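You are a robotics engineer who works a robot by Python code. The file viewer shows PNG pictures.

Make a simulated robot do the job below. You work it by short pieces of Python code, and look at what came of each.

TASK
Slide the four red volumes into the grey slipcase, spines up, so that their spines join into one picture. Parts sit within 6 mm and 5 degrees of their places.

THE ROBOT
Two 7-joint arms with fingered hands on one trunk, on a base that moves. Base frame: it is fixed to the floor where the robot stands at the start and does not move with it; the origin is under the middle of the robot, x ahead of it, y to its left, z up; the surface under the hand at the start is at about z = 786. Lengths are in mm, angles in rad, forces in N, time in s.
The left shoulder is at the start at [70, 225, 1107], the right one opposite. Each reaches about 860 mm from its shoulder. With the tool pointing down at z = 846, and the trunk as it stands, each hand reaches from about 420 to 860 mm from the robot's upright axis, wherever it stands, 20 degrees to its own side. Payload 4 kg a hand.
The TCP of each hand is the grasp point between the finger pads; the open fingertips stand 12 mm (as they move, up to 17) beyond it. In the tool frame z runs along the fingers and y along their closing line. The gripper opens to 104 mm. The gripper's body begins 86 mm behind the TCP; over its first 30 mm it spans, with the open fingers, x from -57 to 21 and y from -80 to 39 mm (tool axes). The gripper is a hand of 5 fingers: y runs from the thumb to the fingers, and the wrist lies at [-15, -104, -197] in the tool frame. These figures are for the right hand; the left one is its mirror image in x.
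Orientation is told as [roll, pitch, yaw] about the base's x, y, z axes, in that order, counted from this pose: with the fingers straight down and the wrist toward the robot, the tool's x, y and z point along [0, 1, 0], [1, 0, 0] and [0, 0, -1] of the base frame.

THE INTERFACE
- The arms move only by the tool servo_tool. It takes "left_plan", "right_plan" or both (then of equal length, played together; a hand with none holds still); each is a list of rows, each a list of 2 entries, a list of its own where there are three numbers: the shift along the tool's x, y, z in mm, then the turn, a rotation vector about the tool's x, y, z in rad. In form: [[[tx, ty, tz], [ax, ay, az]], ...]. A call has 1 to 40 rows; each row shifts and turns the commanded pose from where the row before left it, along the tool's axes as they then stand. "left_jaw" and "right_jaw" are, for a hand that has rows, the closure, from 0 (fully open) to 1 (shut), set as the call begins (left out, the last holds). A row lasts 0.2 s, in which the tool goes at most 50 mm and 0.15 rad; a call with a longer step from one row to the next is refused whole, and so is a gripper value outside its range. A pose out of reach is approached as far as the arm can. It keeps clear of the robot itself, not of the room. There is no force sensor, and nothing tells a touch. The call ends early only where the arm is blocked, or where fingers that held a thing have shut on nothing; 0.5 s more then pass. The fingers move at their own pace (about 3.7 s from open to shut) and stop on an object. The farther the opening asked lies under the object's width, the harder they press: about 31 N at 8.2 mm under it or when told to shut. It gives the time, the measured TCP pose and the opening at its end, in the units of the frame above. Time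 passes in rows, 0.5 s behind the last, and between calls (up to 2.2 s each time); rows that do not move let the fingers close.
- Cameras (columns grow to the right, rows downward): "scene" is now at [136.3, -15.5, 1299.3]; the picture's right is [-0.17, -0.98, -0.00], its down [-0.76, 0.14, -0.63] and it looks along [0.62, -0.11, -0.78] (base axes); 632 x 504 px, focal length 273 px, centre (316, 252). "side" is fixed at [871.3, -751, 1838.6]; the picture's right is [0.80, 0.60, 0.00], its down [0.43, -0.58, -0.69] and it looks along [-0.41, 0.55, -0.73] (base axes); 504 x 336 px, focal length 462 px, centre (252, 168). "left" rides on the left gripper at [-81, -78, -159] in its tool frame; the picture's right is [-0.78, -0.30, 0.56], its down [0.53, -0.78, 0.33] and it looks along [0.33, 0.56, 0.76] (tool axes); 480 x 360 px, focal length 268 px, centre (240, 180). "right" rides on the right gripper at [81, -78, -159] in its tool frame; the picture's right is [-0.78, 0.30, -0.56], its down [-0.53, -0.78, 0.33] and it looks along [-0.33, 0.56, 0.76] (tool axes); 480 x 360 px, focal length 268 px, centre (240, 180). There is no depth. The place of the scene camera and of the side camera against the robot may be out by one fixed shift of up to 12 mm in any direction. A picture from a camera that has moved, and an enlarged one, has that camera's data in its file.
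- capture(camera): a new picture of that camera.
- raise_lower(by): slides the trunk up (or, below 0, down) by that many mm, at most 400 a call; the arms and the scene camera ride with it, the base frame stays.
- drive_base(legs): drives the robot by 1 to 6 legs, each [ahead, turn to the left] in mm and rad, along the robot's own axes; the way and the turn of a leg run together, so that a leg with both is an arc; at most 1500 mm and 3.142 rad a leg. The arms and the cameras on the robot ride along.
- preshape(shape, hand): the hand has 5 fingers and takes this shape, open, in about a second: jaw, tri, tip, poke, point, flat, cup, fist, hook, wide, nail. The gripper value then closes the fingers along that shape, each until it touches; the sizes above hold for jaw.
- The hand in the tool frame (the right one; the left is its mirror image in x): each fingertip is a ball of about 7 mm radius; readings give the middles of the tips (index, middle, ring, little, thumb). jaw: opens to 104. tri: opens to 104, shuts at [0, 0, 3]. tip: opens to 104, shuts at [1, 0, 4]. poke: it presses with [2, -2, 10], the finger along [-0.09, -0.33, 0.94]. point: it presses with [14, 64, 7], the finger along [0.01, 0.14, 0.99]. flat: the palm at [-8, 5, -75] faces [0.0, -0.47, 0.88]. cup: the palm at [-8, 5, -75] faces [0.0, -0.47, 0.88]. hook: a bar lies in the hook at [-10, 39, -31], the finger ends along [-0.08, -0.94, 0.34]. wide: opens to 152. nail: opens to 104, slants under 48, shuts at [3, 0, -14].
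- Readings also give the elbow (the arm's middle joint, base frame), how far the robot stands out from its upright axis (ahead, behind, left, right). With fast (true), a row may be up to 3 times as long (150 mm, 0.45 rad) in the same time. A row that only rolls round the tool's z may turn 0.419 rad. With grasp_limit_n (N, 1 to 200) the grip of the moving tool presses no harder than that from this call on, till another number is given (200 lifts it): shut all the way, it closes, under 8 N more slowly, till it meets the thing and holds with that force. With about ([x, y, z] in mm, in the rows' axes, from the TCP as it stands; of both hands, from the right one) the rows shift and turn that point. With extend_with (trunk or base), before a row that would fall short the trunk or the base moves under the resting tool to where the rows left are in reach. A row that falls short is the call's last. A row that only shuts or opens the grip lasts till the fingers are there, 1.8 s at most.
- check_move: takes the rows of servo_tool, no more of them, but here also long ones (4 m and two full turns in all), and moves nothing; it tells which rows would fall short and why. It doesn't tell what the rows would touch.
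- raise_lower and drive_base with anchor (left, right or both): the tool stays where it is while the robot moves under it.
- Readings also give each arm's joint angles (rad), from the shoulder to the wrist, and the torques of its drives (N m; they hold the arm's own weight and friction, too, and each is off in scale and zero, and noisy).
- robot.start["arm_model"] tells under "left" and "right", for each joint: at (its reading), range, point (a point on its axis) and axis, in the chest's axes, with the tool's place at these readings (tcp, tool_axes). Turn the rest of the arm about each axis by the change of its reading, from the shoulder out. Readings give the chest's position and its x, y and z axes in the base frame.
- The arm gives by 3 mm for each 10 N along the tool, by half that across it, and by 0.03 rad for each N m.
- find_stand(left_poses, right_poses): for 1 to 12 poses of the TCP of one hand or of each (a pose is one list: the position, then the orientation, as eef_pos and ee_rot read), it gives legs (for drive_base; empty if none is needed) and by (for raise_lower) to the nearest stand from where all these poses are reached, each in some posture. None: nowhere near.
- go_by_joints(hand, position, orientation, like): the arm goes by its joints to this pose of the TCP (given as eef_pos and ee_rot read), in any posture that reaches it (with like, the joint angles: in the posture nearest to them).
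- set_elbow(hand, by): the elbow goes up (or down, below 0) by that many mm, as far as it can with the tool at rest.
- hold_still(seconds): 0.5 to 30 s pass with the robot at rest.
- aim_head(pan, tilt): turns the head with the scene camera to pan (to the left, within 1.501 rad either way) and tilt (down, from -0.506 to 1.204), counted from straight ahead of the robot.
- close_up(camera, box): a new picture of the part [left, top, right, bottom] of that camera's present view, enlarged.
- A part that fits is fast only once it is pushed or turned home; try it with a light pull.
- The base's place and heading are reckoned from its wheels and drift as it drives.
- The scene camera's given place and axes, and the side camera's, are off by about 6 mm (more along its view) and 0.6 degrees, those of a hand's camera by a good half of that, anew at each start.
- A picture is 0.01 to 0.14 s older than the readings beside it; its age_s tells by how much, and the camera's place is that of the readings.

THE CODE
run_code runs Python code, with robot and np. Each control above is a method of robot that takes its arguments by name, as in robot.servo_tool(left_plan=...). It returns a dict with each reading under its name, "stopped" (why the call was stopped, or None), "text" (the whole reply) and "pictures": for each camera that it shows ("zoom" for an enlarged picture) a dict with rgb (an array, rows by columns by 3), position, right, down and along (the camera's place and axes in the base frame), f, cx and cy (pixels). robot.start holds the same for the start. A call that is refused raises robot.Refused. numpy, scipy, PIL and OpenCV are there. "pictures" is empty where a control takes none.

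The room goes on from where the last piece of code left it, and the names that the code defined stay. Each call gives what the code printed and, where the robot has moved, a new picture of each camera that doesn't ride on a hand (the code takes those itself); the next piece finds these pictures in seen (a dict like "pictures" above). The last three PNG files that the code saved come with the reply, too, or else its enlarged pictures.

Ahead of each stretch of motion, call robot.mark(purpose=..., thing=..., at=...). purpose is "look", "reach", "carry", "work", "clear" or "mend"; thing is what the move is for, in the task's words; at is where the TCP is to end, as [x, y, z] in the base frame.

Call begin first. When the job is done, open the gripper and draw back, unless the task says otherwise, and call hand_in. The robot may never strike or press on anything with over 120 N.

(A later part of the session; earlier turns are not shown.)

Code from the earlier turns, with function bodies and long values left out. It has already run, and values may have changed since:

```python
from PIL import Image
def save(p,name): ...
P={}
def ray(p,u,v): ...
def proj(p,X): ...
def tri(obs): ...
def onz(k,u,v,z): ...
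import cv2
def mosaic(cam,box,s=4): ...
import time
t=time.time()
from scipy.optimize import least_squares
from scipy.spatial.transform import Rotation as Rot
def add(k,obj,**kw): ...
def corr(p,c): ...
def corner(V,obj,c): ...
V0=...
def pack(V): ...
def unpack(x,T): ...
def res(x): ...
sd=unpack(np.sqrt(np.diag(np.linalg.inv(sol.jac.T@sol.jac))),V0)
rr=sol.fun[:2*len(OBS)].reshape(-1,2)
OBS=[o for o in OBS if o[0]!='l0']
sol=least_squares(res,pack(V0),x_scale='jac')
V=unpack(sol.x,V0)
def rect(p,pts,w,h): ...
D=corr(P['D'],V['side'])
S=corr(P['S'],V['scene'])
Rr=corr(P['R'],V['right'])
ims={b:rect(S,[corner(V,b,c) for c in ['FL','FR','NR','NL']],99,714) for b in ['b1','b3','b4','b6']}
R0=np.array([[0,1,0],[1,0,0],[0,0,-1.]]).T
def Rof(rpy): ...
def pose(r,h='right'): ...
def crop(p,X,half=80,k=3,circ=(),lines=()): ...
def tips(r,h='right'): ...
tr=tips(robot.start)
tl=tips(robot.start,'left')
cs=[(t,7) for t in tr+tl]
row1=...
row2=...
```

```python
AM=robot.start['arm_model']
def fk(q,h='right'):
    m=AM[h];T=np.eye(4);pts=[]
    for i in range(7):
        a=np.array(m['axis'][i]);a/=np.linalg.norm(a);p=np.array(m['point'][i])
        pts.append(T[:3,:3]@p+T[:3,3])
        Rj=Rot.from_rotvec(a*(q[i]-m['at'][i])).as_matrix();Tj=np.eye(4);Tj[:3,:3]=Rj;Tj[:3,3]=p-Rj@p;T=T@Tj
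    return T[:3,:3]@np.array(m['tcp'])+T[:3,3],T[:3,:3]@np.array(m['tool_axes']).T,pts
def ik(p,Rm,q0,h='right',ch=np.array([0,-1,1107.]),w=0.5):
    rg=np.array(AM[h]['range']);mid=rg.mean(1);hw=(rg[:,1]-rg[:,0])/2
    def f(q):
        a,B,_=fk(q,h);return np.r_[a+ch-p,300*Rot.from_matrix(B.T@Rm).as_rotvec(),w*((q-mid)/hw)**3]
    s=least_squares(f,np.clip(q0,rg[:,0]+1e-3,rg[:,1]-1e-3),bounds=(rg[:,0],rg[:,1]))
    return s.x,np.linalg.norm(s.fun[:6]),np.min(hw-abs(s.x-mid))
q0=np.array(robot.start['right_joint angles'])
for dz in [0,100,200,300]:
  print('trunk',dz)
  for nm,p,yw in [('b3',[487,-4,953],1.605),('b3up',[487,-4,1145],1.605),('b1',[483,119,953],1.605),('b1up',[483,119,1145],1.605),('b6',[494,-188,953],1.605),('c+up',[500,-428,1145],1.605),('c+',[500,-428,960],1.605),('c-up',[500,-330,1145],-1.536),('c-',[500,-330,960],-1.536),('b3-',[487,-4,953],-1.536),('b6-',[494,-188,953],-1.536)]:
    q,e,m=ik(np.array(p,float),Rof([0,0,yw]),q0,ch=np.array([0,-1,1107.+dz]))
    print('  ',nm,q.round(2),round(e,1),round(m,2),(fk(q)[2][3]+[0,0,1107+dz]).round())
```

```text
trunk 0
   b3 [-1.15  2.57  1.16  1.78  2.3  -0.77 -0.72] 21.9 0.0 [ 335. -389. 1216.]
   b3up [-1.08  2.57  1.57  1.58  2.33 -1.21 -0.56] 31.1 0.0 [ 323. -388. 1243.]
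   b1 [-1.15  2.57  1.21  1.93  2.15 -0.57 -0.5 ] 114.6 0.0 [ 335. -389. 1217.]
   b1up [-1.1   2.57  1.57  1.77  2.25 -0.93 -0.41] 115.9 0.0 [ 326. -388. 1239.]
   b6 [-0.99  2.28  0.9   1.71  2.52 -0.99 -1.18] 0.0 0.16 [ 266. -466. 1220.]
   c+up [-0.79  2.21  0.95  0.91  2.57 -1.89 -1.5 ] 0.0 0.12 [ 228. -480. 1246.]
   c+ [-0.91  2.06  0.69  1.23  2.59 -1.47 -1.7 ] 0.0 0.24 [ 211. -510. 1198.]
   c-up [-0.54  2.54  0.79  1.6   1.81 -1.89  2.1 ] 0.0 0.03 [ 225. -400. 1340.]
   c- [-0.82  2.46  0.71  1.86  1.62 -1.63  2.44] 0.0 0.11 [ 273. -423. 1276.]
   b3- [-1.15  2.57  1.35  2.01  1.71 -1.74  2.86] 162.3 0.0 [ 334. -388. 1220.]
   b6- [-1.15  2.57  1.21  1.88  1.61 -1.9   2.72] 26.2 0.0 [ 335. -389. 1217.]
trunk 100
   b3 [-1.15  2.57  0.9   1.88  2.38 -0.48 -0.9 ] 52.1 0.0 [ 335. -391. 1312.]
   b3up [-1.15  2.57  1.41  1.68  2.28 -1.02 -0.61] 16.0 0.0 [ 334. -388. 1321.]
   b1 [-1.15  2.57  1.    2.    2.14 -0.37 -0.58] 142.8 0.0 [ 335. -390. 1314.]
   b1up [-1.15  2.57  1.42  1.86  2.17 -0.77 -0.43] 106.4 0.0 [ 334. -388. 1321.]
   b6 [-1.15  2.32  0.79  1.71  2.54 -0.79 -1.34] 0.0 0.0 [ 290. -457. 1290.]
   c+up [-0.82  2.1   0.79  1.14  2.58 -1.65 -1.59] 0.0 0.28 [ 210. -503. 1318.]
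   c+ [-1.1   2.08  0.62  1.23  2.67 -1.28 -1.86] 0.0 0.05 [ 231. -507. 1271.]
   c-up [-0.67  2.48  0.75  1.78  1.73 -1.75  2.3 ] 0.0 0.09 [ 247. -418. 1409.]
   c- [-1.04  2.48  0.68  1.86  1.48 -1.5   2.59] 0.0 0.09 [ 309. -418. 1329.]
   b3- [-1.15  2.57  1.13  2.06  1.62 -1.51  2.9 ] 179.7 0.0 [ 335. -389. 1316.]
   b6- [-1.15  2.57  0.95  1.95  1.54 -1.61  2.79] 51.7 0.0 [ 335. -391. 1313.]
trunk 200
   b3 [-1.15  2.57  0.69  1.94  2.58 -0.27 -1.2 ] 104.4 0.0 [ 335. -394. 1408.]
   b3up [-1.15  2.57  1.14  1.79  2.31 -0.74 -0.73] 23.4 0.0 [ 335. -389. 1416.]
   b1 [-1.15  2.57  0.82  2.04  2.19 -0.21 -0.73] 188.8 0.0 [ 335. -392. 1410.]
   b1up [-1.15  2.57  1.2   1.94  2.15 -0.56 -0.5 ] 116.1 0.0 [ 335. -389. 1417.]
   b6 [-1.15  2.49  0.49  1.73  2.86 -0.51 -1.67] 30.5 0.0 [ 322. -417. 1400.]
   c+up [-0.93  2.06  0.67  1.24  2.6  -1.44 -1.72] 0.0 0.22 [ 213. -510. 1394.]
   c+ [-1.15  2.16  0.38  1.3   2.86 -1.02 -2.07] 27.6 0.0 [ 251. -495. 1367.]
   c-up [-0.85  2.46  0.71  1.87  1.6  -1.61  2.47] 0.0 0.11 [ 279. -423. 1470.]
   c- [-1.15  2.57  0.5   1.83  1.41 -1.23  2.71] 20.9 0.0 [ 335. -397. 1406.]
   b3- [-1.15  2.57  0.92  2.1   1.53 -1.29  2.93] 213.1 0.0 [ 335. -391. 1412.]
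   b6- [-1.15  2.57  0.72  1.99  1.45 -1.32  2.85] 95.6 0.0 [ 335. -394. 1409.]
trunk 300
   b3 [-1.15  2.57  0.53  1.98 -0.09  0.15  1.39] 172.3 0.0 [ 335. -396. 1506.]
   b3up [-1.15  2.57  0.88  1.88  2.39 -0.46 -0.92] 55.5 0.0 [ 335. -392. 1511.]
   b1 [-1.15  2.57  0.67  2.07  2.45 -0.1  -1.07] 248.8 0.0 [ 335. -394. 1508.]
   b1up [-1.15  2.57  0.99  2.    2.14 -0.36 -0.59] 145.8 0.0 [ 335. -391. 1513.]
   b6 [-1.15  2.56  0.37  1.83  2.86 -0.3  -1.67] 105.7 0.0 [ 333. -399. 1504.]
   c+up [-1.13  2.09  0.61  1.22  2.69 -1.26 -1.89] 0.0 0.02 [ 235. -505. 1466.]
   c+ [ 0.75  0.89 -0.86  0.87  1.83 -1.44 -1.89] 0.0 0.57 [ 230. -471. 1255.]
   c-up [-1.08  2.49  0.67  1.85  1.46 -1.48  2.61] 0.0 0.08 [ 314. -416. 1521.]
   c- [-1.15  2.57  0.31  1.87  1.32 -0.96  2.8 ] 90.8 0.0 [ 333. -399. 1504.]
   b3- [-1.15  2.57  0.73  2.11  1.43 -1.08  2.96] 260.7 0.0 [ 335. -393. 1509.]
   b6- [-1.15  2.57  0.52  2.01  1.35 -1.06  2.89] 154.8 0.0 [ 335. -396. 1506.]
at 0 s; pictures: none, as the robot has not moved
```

```python
q1=np.array([1.477,0.5,-0.745,1.557,1.2,-1.3,0.0])
TG=[('b3',[487,-4,953],1.605),('b3up',[487,-4,1145],1.605),('b1',[483,119,953],1.605),('b1up',[483,119,1145],1.605),('b6',[494,-188,953],1.605),('b6up',[494,-188,1145],1.605),('mid',[494,-250,1145],0),('c+up',[500,-428,1120],1.605),('c+',[500,-428,960],1.605),('c-up',[500,-330,1120],-1.536),('c-',[500,-330,960],-1.536),('start',[450,-286,1085],0)]
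for dz in [0,100,200,300]:
  print('trunk',dz)
  for nm,p,yw in TG:
    qq=q1.copy();qq[6]=0.8-yw
    q,e,m=ik(np.array(p,float),Rof([0,0,yw]),qq,ch=np.array([0,-1,1107.+dz]))
    print('  ',nm,q.round(2),round(e,1),round(m,2),(fk(q)[2][3]+[0,0,1107+dz]).round())
def rows_between(p0,Ra,plist):
    rows=[];p,Rm=p0,Ra
    for p1,R1 in plist:
        rows.append([(Rm.T@(p1-p)).tolist(),Rot.from_matrix(Rm.T@R1).as_rotvec().tolist()]);p,Rm=p1,R1
    return rows
p0,Ra=pose(robot.start)
pl=[(np.array(p,float),Rof([0,0,y])) for p,y in [([487,-4,1020],1.605),([487,-4,953],1.605),([487,-4,1145],1.605),([494,-200,1145],0),([500,-330,1145],-1.536),([500,-330,960],-1.536)]]
print(robot.check_move(right_plan=rows_between(p0,Ra,pl))['text'])
print(robot.find_stand(right_poses=[list(p)+[0,0,y] for n,p,y in TG])['text'])
```

```text
trunk 0
   b3 [ 1.44  0.52 -1.27  1.7   1.77 -1.24 -0.47] 0.0 0.77 [ 364. -373. 1075.]
   b3up [ 1.83  0.42 -1.21  1.43  2.06 -1.48 -0.44] 0.0 0.53 [ 367. -342. 1194.]
   b1 [ 1.49  0.19 -1.33  1.5   1.68 -1.17 -0.34] 0.0 0.59 [ 397. -269. 1086.]
   b1up [ 1.86  0.1  -1.23  1.22  1.98 -1.4  -0.36] 0.0 0.5 [ 384. -238. 1209.]
   b6 [ 1.4   0.94 -1.2   1.71  1.98 -1.38 -0.85] 0.0 0.63 [ 277. -481. 1079.]
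   b6up [ 1.88  0.81 -1.29  1.45  2.23 -1.64 -0.74] 0.0 0.37 [ 298. -451. 1185.]
   mid [ 2.17  1.02 -1.53  1.93  1.55 -1.58  0.91] 0.0 0.42 [ 226. -495. 1215.]
   c+up [ 2.02  1.03 -1.6   0.99  2.27 -1.96 -1.36] 0.0 0.05 [ 238. -498. 1188.]
   c+ [ 1.55  1.19 -1.37  1.23  2.16 -1.7  -1.47] 0.0 0.31 [ 212. -523. 1108.]
   c-up [ 2.49  0.68 -2.22  1.66  1.72 -1.95  2.17] 0.0 0.06 [ 240. -421. 1311.]
   c- [ 2.13  0.81 -2.14  1.86  1.48 -1.83  2.44] 0.0 0.18 [ 280. -451. 1225.]
   start [ 2.01  1.25 -1.43  2.17  1.49 -1.56  0.91] 0.0 0.35 [ 178. -532. 1162.]
trunk 100
   b3 [ 1.22  0.52 -1.27  1.69  1.6  -1.15 -0.55] 0.0 0.82 [ 349. -372. 1111.]
   b3up [ 1.63  0.49 -1.24  1.62  1.92 -1.34 -0.44] 0.0 0.67 [ 369. -363. 1233.]
   b1 [ 1.28  0.19 -1.36  1.49  1.51 -1.1  -0.4 ] 0.0 0.6 [ 385. -270. 1117.]
   b1up [ 1.67  0.16 -1.29  1.41  1.83 -1.27 -0.33] 0.0 0.57 [ 396. -260. 1247.]
   b6 [ 1.13  0.93 -1.15  1.71  1.84 -1.27 -0.95] 0.0 0.74 [ 266. -478. 1125.]
   b6up [ 1.64  0.9  -1.25  1.63  2.11 -1.49 -0.78] 0.0 0.51 [ 288. -472. 1228.]
   mid [ 1.91  1.12 -1.5   2.12  1.35 -1.46  1.  ] 0.0 0.4 [ 222. -513. 1263.]
   c+up [ 1.75  1.15 -1.47  1.18  2.2  -1.79 -1.41] 0.0 0.22 [ 219. -518. 1236.]
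   c+ [ 1.2   1.17 -1.18  1.23  2.07 -1.57 -1.57] 0.0 0.44 [ 208. -522. 1162.]
   c-up [ 2.29  0.77 -2.18  1.81  1.59 -1.87  2.35] 0.0 0.14 [ 265. -443. 1361.]
   c- [ 1.81  0.84 -2.03  1.86  1.27 -1.78  2.53] 0.0 0.22 [ 300. -458. 1253.]
   start [ 1.62  1.34 -1.34  2.31  1.24 -1.4   0.98] 0.0 0.2 [ 162. -542. 1217.]
trunk 200
   b3 [ 0.99  0.48 -1.24  1.59  1.46 -1.09 -0.69] 0.0 0.88 [ 326. -360. 1148.]
   b3up [ 1.43  0.52 -1.27  1.7   1.76 -1.23 -0.47] 0.0 0.78 [ 363. -373. 1270.]
   b1 [ 1.06  0.17 -1.34  1.38  1.37 -1.02 -0.54] 0.0 0.57 [ 360. -260. 1152.]
   b1up [ 1.47  0.19 -1.34  1.5   1.67 -1.17 -0.34] 0.0 0.6 [ 396. -269. 1281.]
   b6 [ 0.89  0.86 -1.08  1.6   1.71 -1.19 -1.08] 0.0 0.82 [ 255. -463. 1170.]
   b6up [ 1.38  0.94 -1.2   1.72  1.97 -1.37 -0.86] 0.0 0.64 [ 276. -481. 1274.]
   mid [ 1.55  1.17 -1.43  2.21  1.08 -1.36  1.08] 0.0 0.3 [ 218. -521. 1308.]
   c+up [ 1.41  1.19 -1.3   1.25  2.12 -1.64 -1.51] 0.0 0.37 [ 209. -524. 1290.]
   c+ [ 0.91  1.07 -1.    1.12  1.96 -1.48 -1.7 ] 0.0 0.53 [ 213. -506. 1210.]
   c-up [ 2.01  0.82 -2.11  1.87  1.4  -1.81  2.48] 0.0 0.2 [ 289. -455. 1398.]
   c- [ 1.43  0.83 -1.85  1.76  1.03 -1.75  2.55] 0.0 0.25 [ 304. -455. 1268.]
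   start [ 1.12  1.36 -1.18  2.34  0.92 -1.25  1.05] 0.0 0.17 [ 153. -543. 1275.]
trunk 300
   b3 [ 0.8   0.39 -1.18  1.38  1.36 -1.01 -0.89] 0.0 0.79 [ 298. -334. 1194.]
   b3up [ 1.2   0.52 -1.27  1.68  1.59 -1.15 -0.56] 0.0 0.83 [ 348. -372. 1305.]
   b1 [ 0.89  0.09 -1.32  1.16  1.31 -0.93 -0.75] 0.0 0.5 [ 329. -237. 1202.]
   b1up [ 1.26  0.19 -1.36  1.49  1.5  -1.09 -0.41] 0.0 0.6 [ 383. -269. 1311.]
   b6 [ 0.7   0.73 -1.    1.4   1.6  -1.13 -1.27] 0.0 0.88 [ 244. -431. 1216.]
   b6up [ 1.11  0.92 -1.14  1.7   1.83 -1.26 -0.96] 0.0 0.75 [ 265. -477. 1320.]
   mid [ 1.12  1.15 -1.28  2.19  0.78 -1.25  1.11] 0.0 0.32 [ 210. -518. 1346.]
   c+up [ 1.07  1.14 -1.1   1.2   2.03 -1.53 -1.62] 0.0 0.48 [ 209. -517. 1342.]
   c+ [ 0.75  0.89 -0.86  0.87  1.83 -1.44 -1.89] 0.0 0.57 [ 230. -471. 1255.]
   c-up [ 1.66  0.84 -1.97  1.83  1.18 -1.77  2.55] 0.0 0.24 [ 304. -458. 1420.]
   c- [ 1.01  0.76 -1.55  1.57  0.74 -1.72  2.47] 0.0 0.29 [ 285. -437. 1273.]
   start [ 0.66  1.27 -1.03  2.25  0.6  -1.11  1.1 ] 0.0 0.26 [ 147. -535. 1324.]
right hand would fall short: row 1, 2, 3, 4 (row 1: joint 1, 2 at its end (1 is at the shoulder); short by 14.0 mm and 0.07 rad; another posture of the arm reaches the last pose; with extend_with the robot looks for a place from which the rows are in reach)
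right fingertips at the last pose, as now bent (base frame): [[508.0, -388.0, 956.0], [491.0, -389.0, 955.0], [474.0, -390.0, 959.0], [459.0, -388.0, 978.0], [498.0, -271.0, 958.0]]
legs: [[75.0, 0.0], [0.0, 0.262]]
by: 0.0
at 0 s; pictures: scene, side
```

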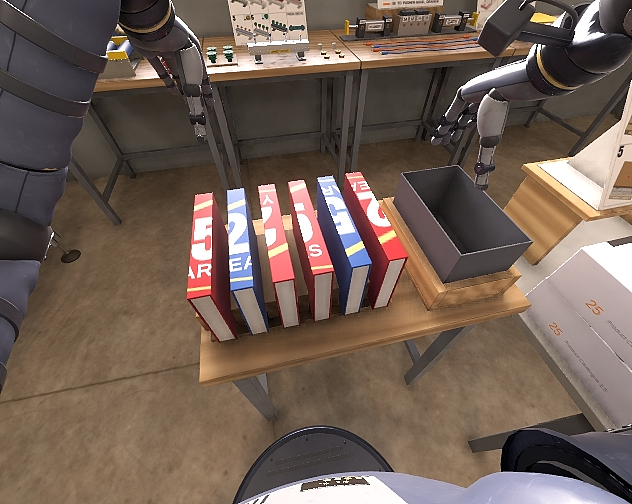

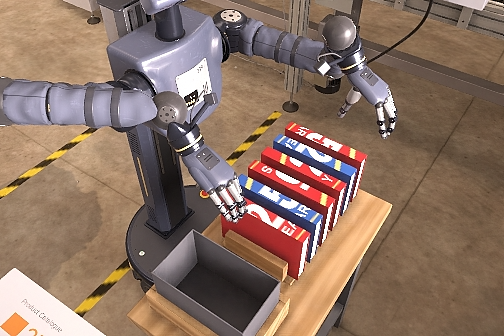

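```python
print(onz('d0',290,106,0),onz('s0',70,256,0),onz('d0',462,50,0),onz('d0',125,30,0))
ch=np.array([0,-1,1277.])
qq=q1.copy();qq[6]=-0.6
qT,e,m=ik(np.array([487,-4,1045.]),Rof([0,0,1.606]),qq,ch=ch);print(qT,e,m)
for s in np.linspace(0,1,11):
    a,B,pts=fk(q0+(qT-q0)*s);print(round(s,1),(a+ch).round(),Rot.from_matrix(B@R0.T).as_euler('xyz').round(2),(pts[3]+ch).round(),(pts[5]+ch).round())
ql=np.array(robot.start['left_joint angles'])
for p in [[560,380,1230],[520,400,1200],[500,420,1150]]:
    q,e,m=ik(np.array(p,float),Rof([0,0,0]),ql,h='left',ch=ch);print(p,q,e,m,(fk(q,'left')[2][3]+ch).round())
```

```text
[-296.9 1224.3    0. ] [1406.7 1274.7    0. ] [ 351.3 2504.1    0. ] [-1819.1  1240.6     0. ]
[ 1.2688  0.5238 -1.2745  1.6989  1.64   -1.1714 -0.5282] 0.00013350988911756313 0.8143670603222202
0.0 [ 449. -287. 1254.] [ 0. -0. -0.] [  98. -489. 1475.] [ 345. -302. 1452.]
0.1 [ 452. -335. 1245.] [ 0.08 -0.01 -0.02] [  77. -520. 1428.] [ 344. -363. 1439.]
0.2 [ 454. -364. 1220.] [ 0.16 -0.01  0.01] [  69. -542. 1375.] [ 348. -411. 1411.]
0.3 [ 460. -370. 1185.] [ 0.24 -0.01  0.08] [  75. -554. 1320.] [ 359. -439. 1373.]
0.4 [ 470. -353. 1148.] [ 0.3  -0.01  0.2 ] [  96. -555. 1268.] [ 380. -446. 1330.]
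0.5 [ 484. -316. 1114.] [ 0.34 -0.04  0.36] [ 129. -547. 1224.] [ 409. -430. 1291.]
0.6 [ 497. -261. 1087.] [ 0.35 -0.07  0.56] [ 171. -528. 1191.] [ 442. -392. 1260.]
0.7 [ 505. -196. 1069.] [ 0.32 -0.1   0.79] [ 219. -501. 1171.] [ 473. -336. 1241.]
0.8 [ 506. -127. 1058.] [ 0.24 -0.11  1.05] [ 269. -465. 1165.] [ 497. -266. 1234.]
0.9 [ 499.  -61. 1051.] [ 0.12 -0.09  1.33] [ 315. -422. 1174.] [ 508. -188. 1236.]
1.0 [ 487.   -4. 1045.] [-0.   -0.    1.61] [ 354. -374. 1195.] [ 506. -108. 1242.]
[560, 380, 1230] [ 1.7754  1.212  -1.3609  1.7211  1.3882 -1.3922  0.5092] 0.00027054784095207214 0.6149089841888788 [ 200.  526. 1308.]
[520, 400, 1200] [ 1.6185  1.3665 -1.2436  1.8687  1.3809 -1.3577  0.5028] 0.0002565202588324783 0.6445836122359707 [ 155.  543. 1288.]
[500, 420, 1150] [ 1.2591  1.481  -1.0151  1.9429  1.3465 -1.2294  0.4775] 0.00019482886003053523 0.5703369239285423 [ 117.  551. 1273.]
at 0 s; pictures: none, as the robot has not moved
```

```python
LAST=[robot.start]
def show(r,h='right'):
    LAST.append(r)
    for k in ['stopped','time_s',h+'_eef_pos',h+'_ee_rot',h+'_grip_width',h+'_fingertips',h+'_joint angles',h+'_joint torques','chest position','robot x, y, heading']:print(' ',k,r.get(k))
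def smooth(n):
    s=np.arange(1,n+1)/n;return s*s*(3-2*s)
robot.mark(purpose='reach',thing='red volume Y',at=[487,-4,1060])
r=robot.raise_lower(by=170);show(r)
p0,Ra=pose(r,'left');p1=np.array([540,360,1250.])
robot.mark(purpose='clear',thing='left hand out of the way of the red volumes',at=p1.tolist())
r=robot.servo_tool(left_plan=rows_between(p0,Ra,[(p0+(p1-p0)*s,Ra) for s in smooth(10)]));show(r,'left')
robot.mark(purpose='reach',thing='red volume Y',at=[487,-4,1060])
r=robot.go_by_joints(hand='right',position=[487,-4,1060],orientation=[0,0,1.606],like=qT.tolist());show(r)
print(r['text'])
r=robot.capture(camera='right');save(r['pictures']['right'],'r.png')
```

```text
stopped None
  time_s 2.7
  right_eef_pos [451.0, -286.8, 1253.6]
  right_ee_rot [-0.001, 0.002, 0.0]
  right_grip_width 103.9
  right_fingertips [[5.6, 58.4, 3.2], [-10.8, 58.7, 3.7], [-28.0, 58.4, -0.6], [-43.2, 56.7, -19.5], [-0.1, -59.3, 2.1]]
  right_joint angles [-0.049, 2.197, 0.38, 2.171, 1.775, -0.984, 0.871]
  right_joint torques [8.37, 9.36, 7.18, -6.81, -0.42, 0.53, -0.02]
  chest position [1.3, -0.3, 1276.2]
  robot x, y, heading [-4.6, -2.7, -0.003]
  stopped None
  time_s 4.9
  left_eef_pos [540.4, 359.4, 1249.2]
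  left_ee_rot [-0.003, 0.0, -0.001]
  left_grip_width 103.7
  left_fingertips [[-5.8, 57.5, 3.4], [10.3, 59.2, 3.7], [27.4, 59.8, 0.6], [43.4, 56.7, -20.1], [0.1, -59.0, 1.8]]
  left_joint angles [1.445, 1.133, -0.853, 1.794, 1.279, -1.634, 0.539]
  left_joint torques [11.79, 0.56, 6.36, 1.22, -0.45, 0.5, -0.06]
  chest position [0.8, 0.1, 1276.5]
  robot x, y, heading [-4.6, -2.7, -0.003]
  stopped None
  time_s 8.6
  right_eef_pos [487.8, -3.4, 1060.0]
  right_ee_rot [-0.004, 0.0, 1.607]
  right_grip_width 103.9
  right_fingertips [[5.6, 58.4, 3.2], [-10.8, 58.7, 3.7], [-28.0, 58.4, -0.6], [-43.2, 56.7, -19.5], [-0.1, -59.3, 2.1]]
  right_joint angles [1.274, 0.522, -1.239, 1.707, 1.642, -1.204, -0.515]
  right_joint torques [17.35, 0.79, 9.53, 1.93, 0.27, 0.91, 0.04]
  chest position [-0.4, 0.1, 1277.5]
  robot x, y, heading [-4.6, -2.7, -0.003]
time_s: 8.6
left_eef_pos: [540.4, 359.1, 1249.1]
left_ee_rot: [-0.001, 0.0, -0.001]
left_grip_width: 103.7
left_shape: jaw
left_fingertips: [[-5.8, 57.5, 3.4], [10.3, 59.2, 3.7], [27.4, 59.8, 0.6], [43.4, 56.7, -20.1], [0.1, -59.0, 1.8]]
left_joint angles: [1.445, 1.133, -0.852, 1.796, 1.278, -1.634, 0.541]
left_joint torques: [10.75, 0.89, 6.33, 1.27, -0.52, 0.68, -0.04]
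left_elbow: [224.7, 516.1, 1271.8]
right_eef_pos: [487.8, -3.4, 1060.0]
right_ee_rot: [-0.004, 0.0, 1.607]
right_grip_width: 103.9
right_shape: jaw
right_fingertips: [[5.6, 58.4, 3.2], [-10.8, 58.7, 3.7], [-28.0, 58.4, -0.6], [-43.2, 56.7, -19.5], [-0.1, -59.3, 2.1]]
right_joint angles: [1.274, 0.522, -1.239, 1.707, 1.642, -1.204, -0.515]
right_joint torques: [17.35, 0.79, 9.53, 1.93, 0.27, 0.91, 0.04]
right_elbow: [353.6, -372.1, 1195.4]
trunk travel left (down, up): [-772.0, 168.0]
robot x, y, heading: [-4.6, -2.7, -0.003]
stands out: [616.0, 270.0, 594.0, 446.0]
chest position: [-0.4, 0.1, 1277.5]
chest axes: [[1.0, 0.0, -0.0002], [0.0, 1.0, -0.0001], [0.0002, 0.0001, 1.0]]
head pan, tilt: [-0.176, 0.888]
at 9 s; pictures: scene, side, r.png
```

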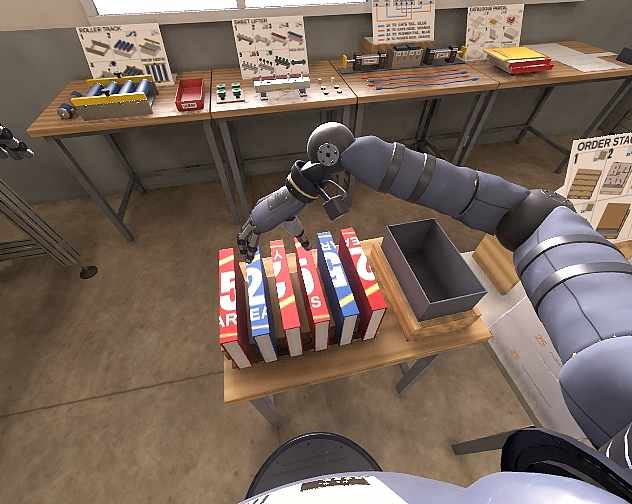

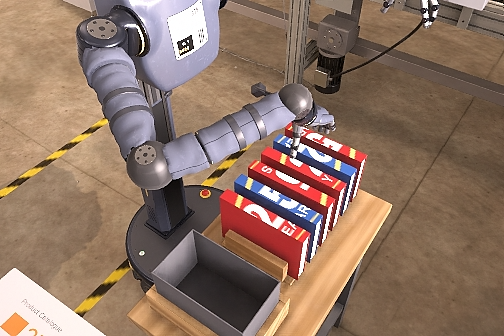

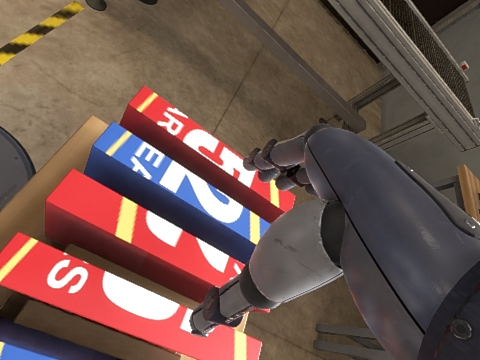

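```python
P['S1']=mosaic('scene',[200,190,510,380],4);P['R1']=mosaic('right',[0,70,320,360],3)
save(P['S1'],'S1.png');save(P['R1'],'R1.png')
S1=corr(P['S1'],V['scene']);R1=corr(P['R1'],V['right'])
for b in ['b1','b2','b3','b4','b5','b6','c']:
    print(b,{c:proj(S1,corner(V,b,c)).round().tolist() for c in ['FL','FR','NL','NR']},{c:proj(R1,corner(V,b,c)).round().tolist() for c in ['FL','FR','NL','NR']})
```

```text
b1 {'FL': [78.0, 243.0], 'FR': [133.0, 233.0], 'NL': [80.0, 616.0], 'NR': [150.0, 601.0]} {'FL': [887.0, 380.0], 'FR': [874.0, 439.0], 'NL': [435.0, 50.0], 'NR': [389.0, 105.0]}
b2 {'FL': [180.0, 225.0], 'FR': [234.0, 216.0], 'NL': [210.0, 587.0], 'NR': [278.0, 572.0]} {'FL': [863.0, 497.0], 'FR': [847.0, 569.0], 'NL': [344.0, 159.0], 'NR': [284.0, 230.0]}
b3 {'FL': [279.0, 208.0], 'FR': [331.0, 199.0], 'NL': [336.0, 560.0], 'NR': [402.0, 546.0]} {'FL': [832.0, 638.0], 'FR': [812.0, 729.0], 'NL': [224.0, 300.0], 'NR': [143.0, 395.0]}
b4 {'FL': [376.0, 192.0], 'FR': [426.0, 183.0], 'NL': [457.0, 534.0], 'NR': [521.0, 520.0]} {'FL': [793.0, 817.0], 'FR': [768.0, 932.0], 'NL': [63.0, 490.0], 'NR': [-50.0, 624.0]}
b5 {'FL': [470.0, 176.0], 'FR': [520.0, 167.0], 'NL': [575.0, 508.0], 'NR': [637.0, 495.0]} {'FL': [743.0, 1047.0], 'FR': [710.0, 1199.0], 'NL': [-168.0, 764.0], 'NR': [-340.0, 965.0]}
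b6 {'FL': [562.0, 160.0], 'FR': [611.0, 152.0], 'NL': [690.0, 483.0], 'NR': [750.0, 470.0]} {'FL': [677.0, 1354.0], 'FR': [631.0, 1565.0], 'NL': [-525.0, 1186.0], 'NR': [-813.0, 1526.0]}
c {'FL': [747.0, 146.0], 'FR': [937.0, 113.0], 'NL': [920.0, 458.0], 'NR': [1151.0, 408.0]} {'FL': [398.0, 2367.0], 'FR': [-461.0, 6013.0], 'NL': [-2343.0, 3317.0], 'NR': [17537.0, -20073.0]}
at 9 s; pictures: S1.png, R1.png
```

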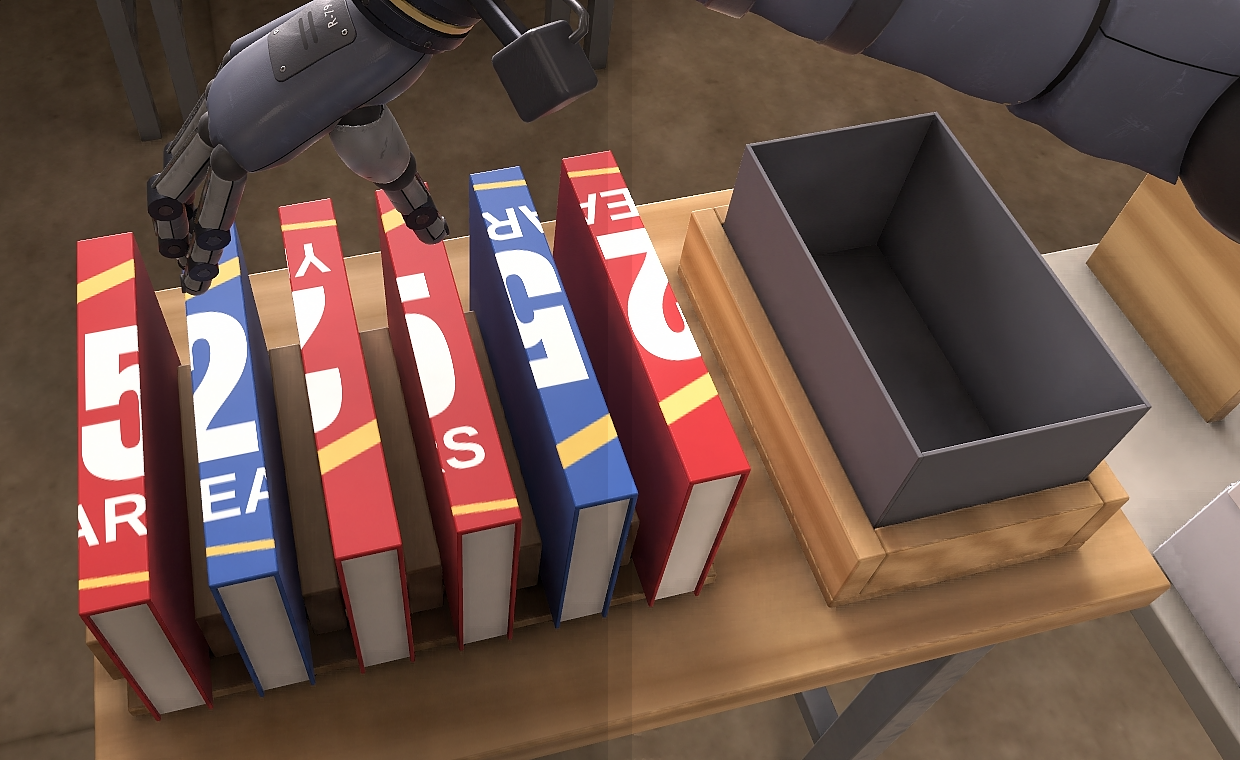

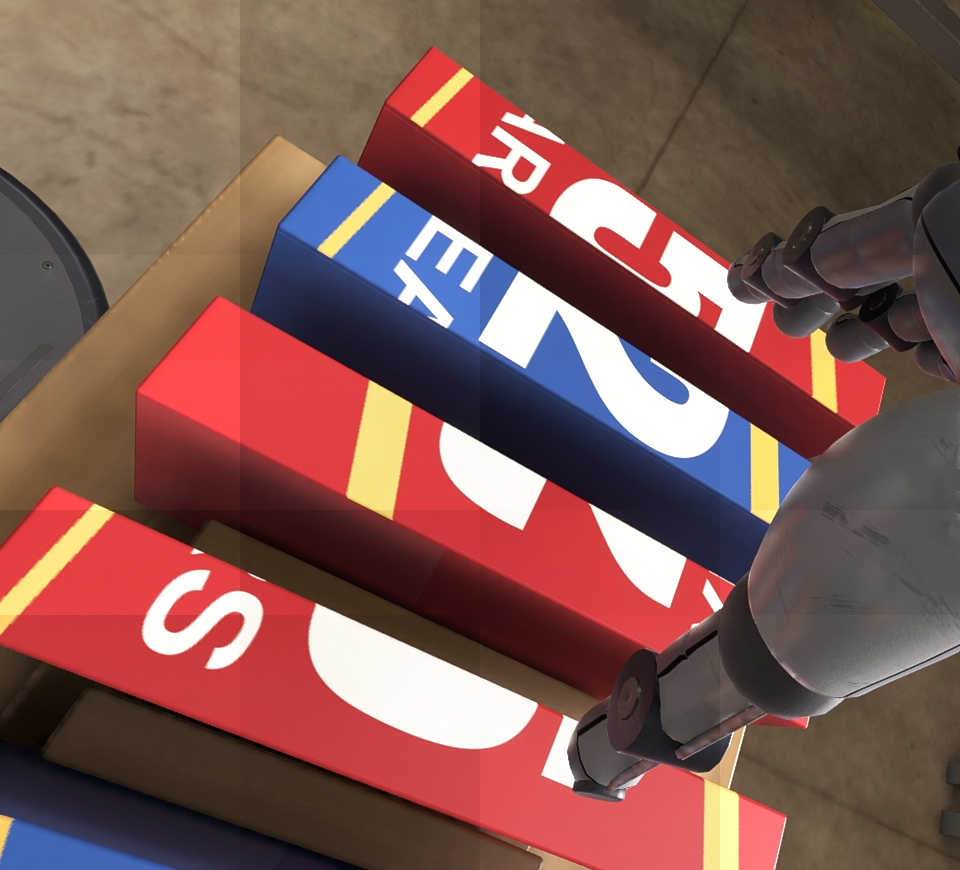

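```python
add('S1','b1',FL=(77,241),FR=(132,232),NL=(79,615),NR=(150,601),NLb=(158,720),NRb=(213,706))
add('S1','b2',NL=(208,586),NR=(277,571))
add('S1','b3',FL=(278,206),FR=(330,198),NL=(334,559),NR=(401,545),NLb=(362,672),NRb=(414,659))
add('S1','b4',FL=(375,191),NL=(456,532),NR=(521,518),NLb=(460,649),NRb=(512,637))
add('S1','b5',FL=(470,174),FR=(520,166),NL=(574,507),NR=(637,494))
add('S1','b6',FL=(562,159),FR=(610,150),NL=(690,482),NR=(750,469),NLb=(650,606),NRb=(700,595))
add('S1','c',FL=(746,144),FR=(936,112),NL=(919,457),NR=(1151,406),FRi=(878,244))
add('R1','b1',NL=(432,46),NR=(385,102),FL=(886,379))
add('R1','b2',NL=(339,155),NR=(278,227))
add('R1','b3',NL=(218,295),NR=(136,391),FR=(808,728))
add('R1','b4',NL=(53,486),FL=(787,818))
def res(x):
    V=unpack(x,VT);r=[]
    ks=sorted(set(o[0] for o in OBS))
    C={k:corr(P[k],V[P[k]['cam']]+V['n'+k]) for k in ks}
    for k,obj,c,uv in OBS: r+=list((proj(C[k],corner(V,obj,c))-uv)/1.0)
    for k,s,a in [('scene',8,.01),('side',8,.01),('left',2.5,.005),('right',2.5,.005)]:
        r+=list(V[k][:3]/s)+list(V[k][3:]/a)
    for k in ks: r+=list(V['n'+k][:3]/0.4)+list(V['n'+k][3:]/0.001)
    return np.array(r)
def BA():
    global V,VT
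    VT=dict(V)
    for k in set(o[0] for o in OBS): VT.setdefault('n'+k,np.zeros(6))
    sol=least_squares(res,pack(VT),x_scale='jac');V=unpack(sol.x,VT)
    sd=unpack(np.sqrt(np.diag(np.linalg.inv(sol.jac.T@sol.jac))),VT)
    for k in V:print(k,V[k],sd[k].round(3))
    rr=sol.fun[:2*len(OBS)].reshape(-1,2);print('rms',np.sqrt((rr**2).mean()))
    for o,e in zip(OBS,rr):
        if np.abs(e).max()>2:print(o[:3],e.round(1))
BA()
```

```text
scene [ 0.2984 -3.5247 -6.4954  0.0057  0.0038  0.0144] [1.003 1.38  1.641 0.001 0.002 0.002]
side [ 3.1495  0.609  -1.6289 -0.0004  0.001   0.0007] [3.163 2.439 3.863 0.002 0.003 0.003]
left [-0.9737 -0.1109 -2.709  -0.0012  0.0001 -0.0017] [1.653 1.58  1.606 0.004 0.004 0.003]
right [-0.0209  2.4437  3.4308  0.0031 -0.0004  0.0015] [1.156 0.903 1.41  0.002 0.002 0.002]
bk [238.4299  33.1862 963.866  167.7302] [0.88  0.149 2.094 0.75 ]
c [ 500.0509 -378.7239  941.6435    0.0349  246.7118  142.2963  800.1704] [1.104 1.166 2.165 0.003 0.966 0.618 2.577]
b1 [482.3638 119.0305   0.0353] [1.032 1.103 0.003]
b2 [484.8272  57.3282   0.0352] [0.917 0.932 0.003]
b3 [486.813   -4.1843   0.0357] [0.825 0.78  0.003]
b4 [488.9554 -65.898    0.0342] [0.768 0.684 0.003]
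b5 [ 491.022  -127.5274    0.0332] [0.759 0.666 0.003]
b6 [ 493.317  -189.2799    0.0339] [0.779 0.707 0.003]
nR [ 0.0079  0.0254 -0.005  -0.0002  0.0003  0.0009] [0.381 0.391 0.365 0.001 0.001 0.001]
nD [ 0.0079  0.0015 -0.0041 -0.      0.      0.    ] [0.4   0.4   0.4   0.001 0.001 0.001]
nS [-0.1588 -0.0201 -0.0857  0.0004 -0.      0.0001] [0.352 0.363 0.363 0.001 0.001 0.001]
nS1 [ 0.1596  0.0113  0.0695 -0.0004  0.0001  0.0001] [0.352 0.363 0.364 0.001 0.001 0.001]
nL [-0.0249 -0.0028 -0.0694 -0.      0.     -0.0001] [0.397 0.397 0.397 0.001 0.001 0.001]
nR1 [-0.0084  0.0372  0.0928  0.0004 -0.0003 -0.0009] [0.381 0.39  0.366 0.001 0.001 0.001]
rms 0.6950373476415972
('S', 'b1', 'NR') [-1.6 -3.1]
('S', 'b2', 'NL') [0.7 2.8]
('S', 'b6', 'NL') [2.  0.7]
('D', 'b1', 'FR') [-2.6 -0.9]
at 9 s; pictures: none, as the robot has not moved
```

```python
CMD=[np.array([487,-4,1060.]),Rof([0,0,1.606])]
def interp(pa,Ra,pb,Rb,ss):
    rv=Rot.from_matrix(Rb@Ra.T).as_rotvec()
    return [(pa+(pb-pa)*s,Rot.from_rotvec(rv*s).as_matrix()@Ra) for s in ss]
def run(pl,**kw):
    rows=rows_between(CMD[0],CMD[1],pl)
    r=robot.servo_tool(right_plan=rows,**kw)
    CMD[0],CMD[1]=pl[-1];show(r)
    p,Rm=pose(r);print('  err',(p-CMD[0]).round(1),Rot.from_matrix(Rm@CMD[1].T).as_rotvec().round(4))
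    return r
def goto(p,Rm,n,**kw):
    return run(interp(CMD[0],CMD[1],np.array(p,float),Rm,smooth(n)),**kw)
Rg=Rof([0,0,np.pi/2+0.035])
robot.mark(purpose='reach',thing='red volume Y',at=[486,-4.2,955])
r=goto([485.5,-4.2,990],Rg,9,right_jaw=0.56)
P['S2']=mosaic('scene',[220,190,378,316],4);save(P['S2'],'S2.png')
P['D2']=mosaic('side',[240,110,366,194],4);save(P['D2'],'D2.png')
P['R2']=mosaic('right',[0,70,320,360],3);save(P['R2'],'R2.png')
```

```text
stopped None
  time_s 10.8
  right_eef_pos [485.9, -4.3, 989.3]
  right_ee_rot [-0.001, -0.003, 1.603]
  right_grip_width 45.9
  right_fingertips [[6.1, 30.3, 4.0], [-10.8, 30.1, 3.3], [-27.3, 31.2, 0.2], [-43.3, 33.2, -11.5], [0.2, -30.4, 3.1]]
  right_joint angles [1.152, 0.524, -1.283, 1.677, 1.559, -1.114, -0.585]
  right_joint torques [17.01, -0.19, 9.03, 2.96, 0.32, 0.8, -0.01]
  chest position [-0.5, 0.1, 1277.5]
  robot x, y, heading [-4.6, -2.7, -0.003]
  err [ 0.4 -0.1 -0.7] [ 0.003  -0.0009 -0.0028]
at 11 s; pictures: scene, side, S2.png, D2.png, R2.png
```

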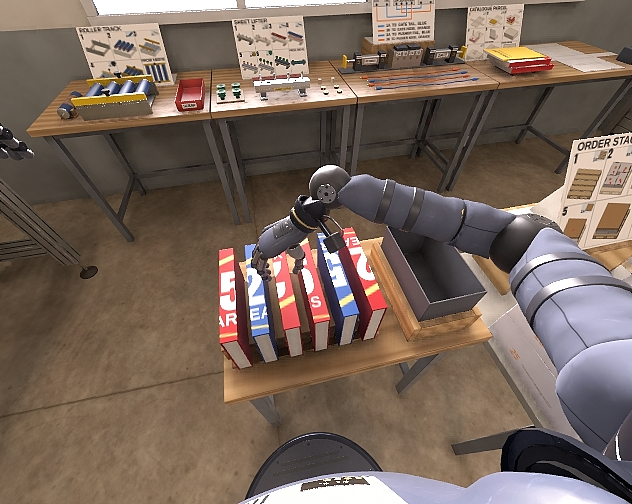

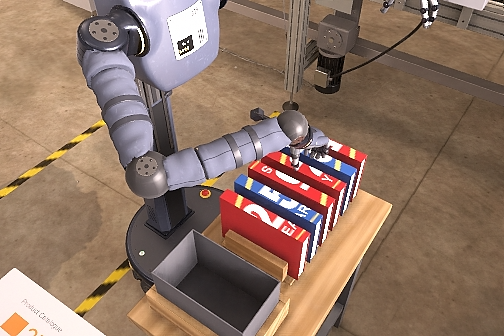

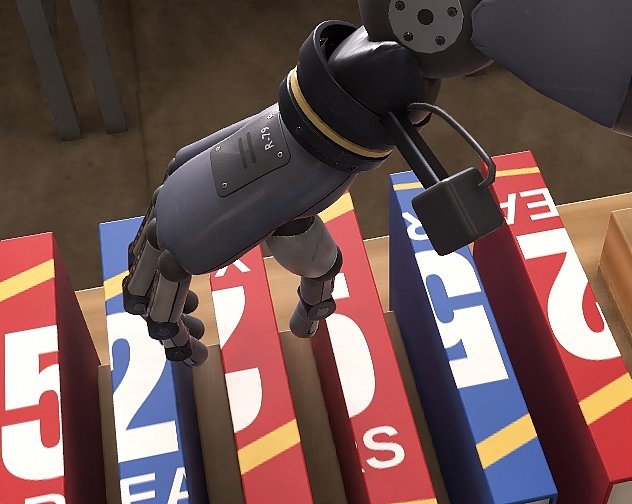

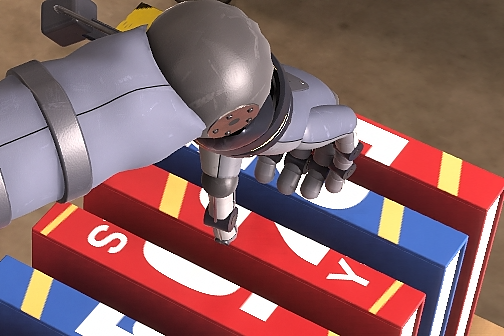

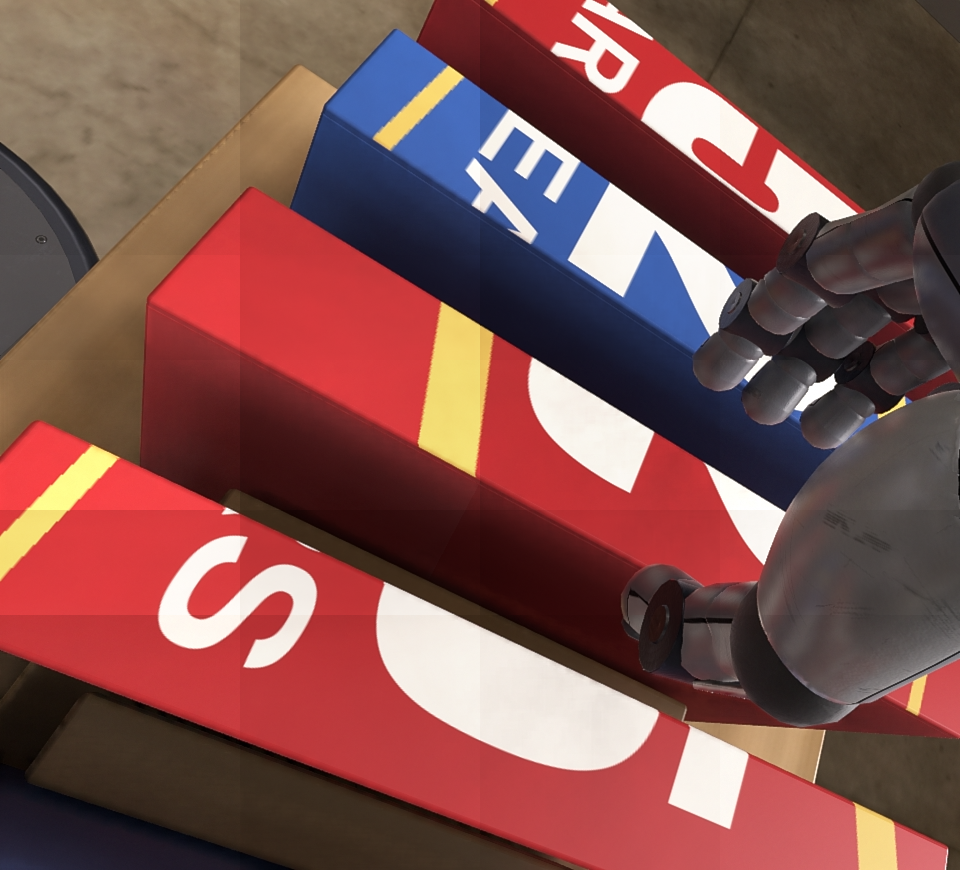

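```python
add('R2','b2',NL=(396,28),NR=(324,103));add('R2','b3',NL=(249,186),NR=(147,296));add('R2','b4',NL=(36,420),FL=(949,847))
BA()
for k in ['S2','D2','R2']:P[k+'c']=corr(P[k],V[P[k]['cam']])
p,Rm=pose(LAST[-1])
for nm,o in [('idx tip',[('R2c',720,365),('S2c',196,355)]),('idx dip',[('R2c',736,303),('S2c',176,353)]),('idx pip',[('R2c',803,240),('S2c',163,328)]),('th ip',[('R2c',660,622),('S2c',322,310)]),('th tip',[('R2c',660,602),('S2c',304,325)])]:
    X,e=tri(o);print(nm,(Rm.T@(X-p)).round(1),e)
for nm,u,v,x in [('idx dip',736,303,14),('idx pip',803,240,15),('th ip',660,622,10)]:
    o,d=ray(P['R2c'],u,v);o=Rm.T@(o-p);d=Rm.T@d;print(nm,o+d*(x-o[0])/d[0])
tr=tips(LAST[-1]);cs=[(t,7) for t in tr]
Image.fromarray(np.hstack([crop(P['S2c'],p,110,3,circ=cs),crop(P['R2c'],p,220,1.5,circ=cs)])).save('t.png')
```

```text
scene [ 0.773  -3.9417 -6.0838  0.0056  0.0038  0.0143] [0.958 1.341 1.608 0.001 0.002 0.002]
side [ 2.8864  0.7256 -0.4532 -0.0002  0.001   0.0006] [3.146 2.405 3.592 0.002 0.003 0.003]
left [-0.5984 -0.2924 -2.9396 -0.0012  0.0005 -0.0021] [1.644 1.573 1.58  0.004 0.004 0.003]
right [ 0.3933  2.386   3.6375  0.0027 -0.0009  0.0012] [1.118 0.845 1.399 0.002 0.002 0.002]
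bk [238.0421  33.047  964.373  167.5417] [0.795 0.136 2.008 0.707]
c [ 499.9609 -378.7994  942.1791    0.0351  246.3098  142.0944  800.9011] [1.055 1.077 2.077 0.003 0.887 0.581 2.435]
b1 [482.2515 118.2226   0.0353] [0.982 1.01  0.003]
b2 [484.6859  56.6568   0.0346] [0.858 0.861 0.003]
b3 [486.6832  -4.7891   0.0356] [0.76  0.724 0.003]
b4 [488.9205 -66.4741   0.0344] [0.699 0.639 0.003]
b5 [ 490.9286 -127.9667    0.0332] [0.689 0.629 0.003]
b6 [ 493.2314 -189.6314    0.034 ] [0.711 0.666 0.003]
nR [ 0.0449  0.0077 -0.0602 -0.0002  0.0004  0.001 ] [0.378 0.389 0.359 0.001 0.001 0.001]
nD [ 0.0072  0.0018 -0.0011 -0.      0.      0.    ] [0.4   0.4   0.4   0.001 0.001 0.001]
nS [-0.1596 -0.0532 -0.1569  0.0005 -0.      0.0001] [0.352 0.362 0.357 0.001 0.001 0.001]
nS1 [ 0.1615  0.0433  0.1417 -0.0004  0.0001  0.0001] [0.352 0.362 0.357 0.001 0.001 0.001]
nL [-0.0153 -0.0075 -0.0753 -0.      0.     -0.0001] [0.397 0.397 0.397 0.001 0.001 0.001]
nR1 [-0.2191  0.2246 -0.3644  0.0001 -0.0008 -0.0008] [0.327 0.319 0.303 0.001 0.001 0.001]
nR2 [ 0.1843 -0.1713  0.5177  0.0002  0.0004 -0.0002] [0.329 0.321 0.315 0.001 0.001 0.001]
rms 0.7194562281598271
('S', 'b1', 'NR') [-1.7 -3.1]
('S', 'b2', 'NL') [0.5 2.9]
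('S', 'b6', 'NL') [2.2 0.7]
('D', 'b1', 'FR') [-2.6 -0.9]
('R2', 'b2', 'NR') [0.2 2. ]
idx tip [ 7.2 29.1  1.8] [0.2, 0.2]
idx dip [ 14.4  38.1 -12.2] [0.7, 0.7]
idx pip [ 17.4  40.9 -40.1] [0.4, 0.4]
th ip [ 10.7 -40.6 -21.9] [0.5, 0.5]
th tip [  1.3 -31.    1. ] [0.1, 0.1]
idx dip [14.     39.6238 -9.7227]
idx pip [ 15.      46.0039 -34.742 ]
th ip [ 10.     -40.2403 -19.5893]
at 11 s; pictures: t.png
```

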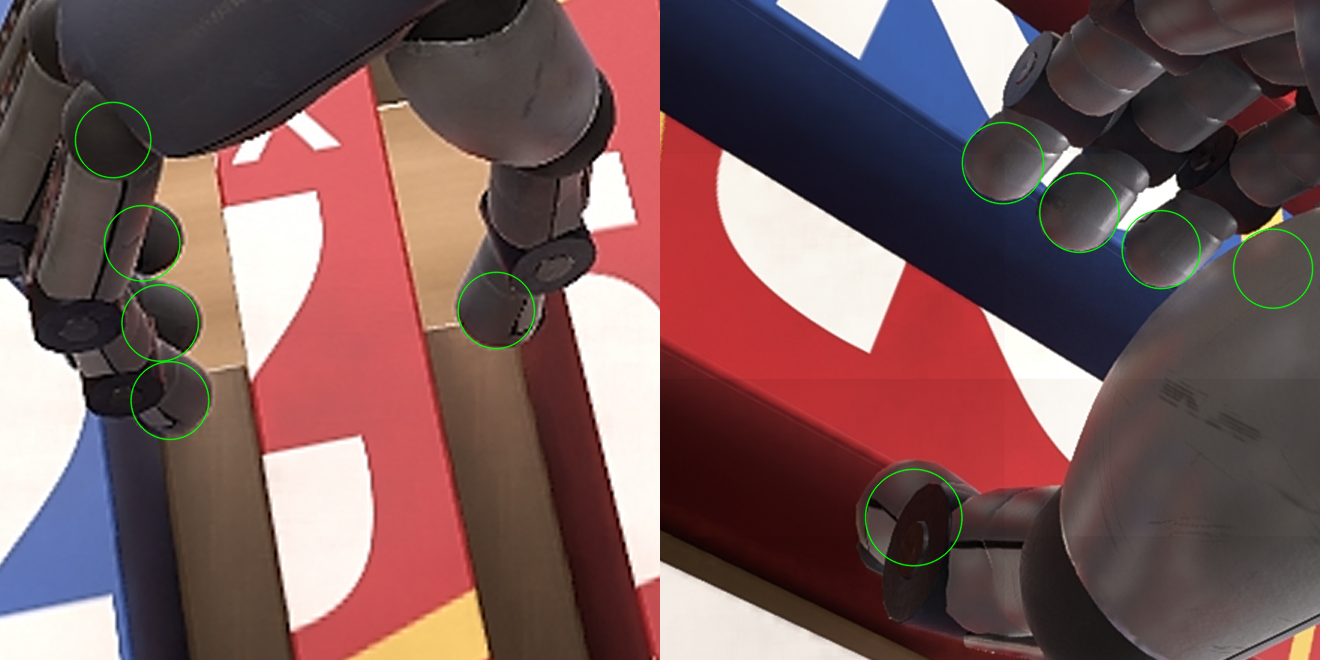

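```python
def grasp_pt(b,depth=9):
    x,y,yaw=V[b];a,c=-4,-0.7
    return np.array([x+a*np.cos(yaw)-c*np.sin(yaw),y+a*np.sin(yaw)+c*np.cos(yaw),V['bk'][2]-depth])
g=grasp_pt('b3');print(g)
robot.mark(purpose='reach',thing='red volume Y',at=g.tolist())
r=goto(g,Rg,6,right_jaw=1-40/104)
r=run([(g,Rg)]*2,right_jaw=1.0)
P['R3']=mosaic('right',[0,40,320,360],3);save(P['R3'],'R3.png')
P['S3']=mosaic('scene',[220,235,378,361],4);save(P['S3'],'S3.png')
```

```text
[482.7106  -5.6309 955.373 ]
  stopped None
  time_s 12.4
  right_eef_pos [483.3, -4.3, 956.9]
  right_ee_rot [-0.001, -0.005, 1.603]
  right_grip_width 39.5
  right_fingertips [[5.5, 27.0, 3.9], [-11.6, 25.4, 3.9], [-26.5, 27.3, 0.6], [-43.3, 29.6, -11.8], [0.8, -28.1, 3.6]]
  right_joint angles [1.093, 0.522, -1.302, 1.653, 1.524, -1.066, -0.625]
  right_joint torques [17.05, -0.48, 8.64, 3.89, 0.3, 0.8, -0.03]
  chest position [-0.5, -0.1, 1277.5]
  robot x, y, heading [-4.6, -2.7, -0.003]
  err [0.6 1.3 1.5] [ 0.005  -0.0008 -0.0028]
  stopped None
  time_s 13.7
  right_eef_pos [483.5, -3.3, 956.1]
  right_ee_rot [-0.001, -0.004, 1.608]
  right_grip_width 26.0
  right_fingertips [[6.5, 21.1, 4.0], [-11.1, 21.9, 4.4], [-27.9, 21.9, 1.2], [-42.8, 18.7, -12.4], [-0.3, -21.7, 2.2]]
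  right_joint angles [1.093, 0.518, -1.302, 1.651, 1.525, -1.068, -0.63]
  right_joint torques [17.72, 0.16, 8.74, 2.97, 0.31, 0.67, 0.18]
  chest position [-0.4, 0.3, 1277.5]
  robot x, y, heading [-4.6, -2.7, -0.003]
  err [0.8 2.3 0.7] [ 0.004  -0.0009  0.0022]
at 14 s; pictures: scene, side, R3.png, S3.png
```

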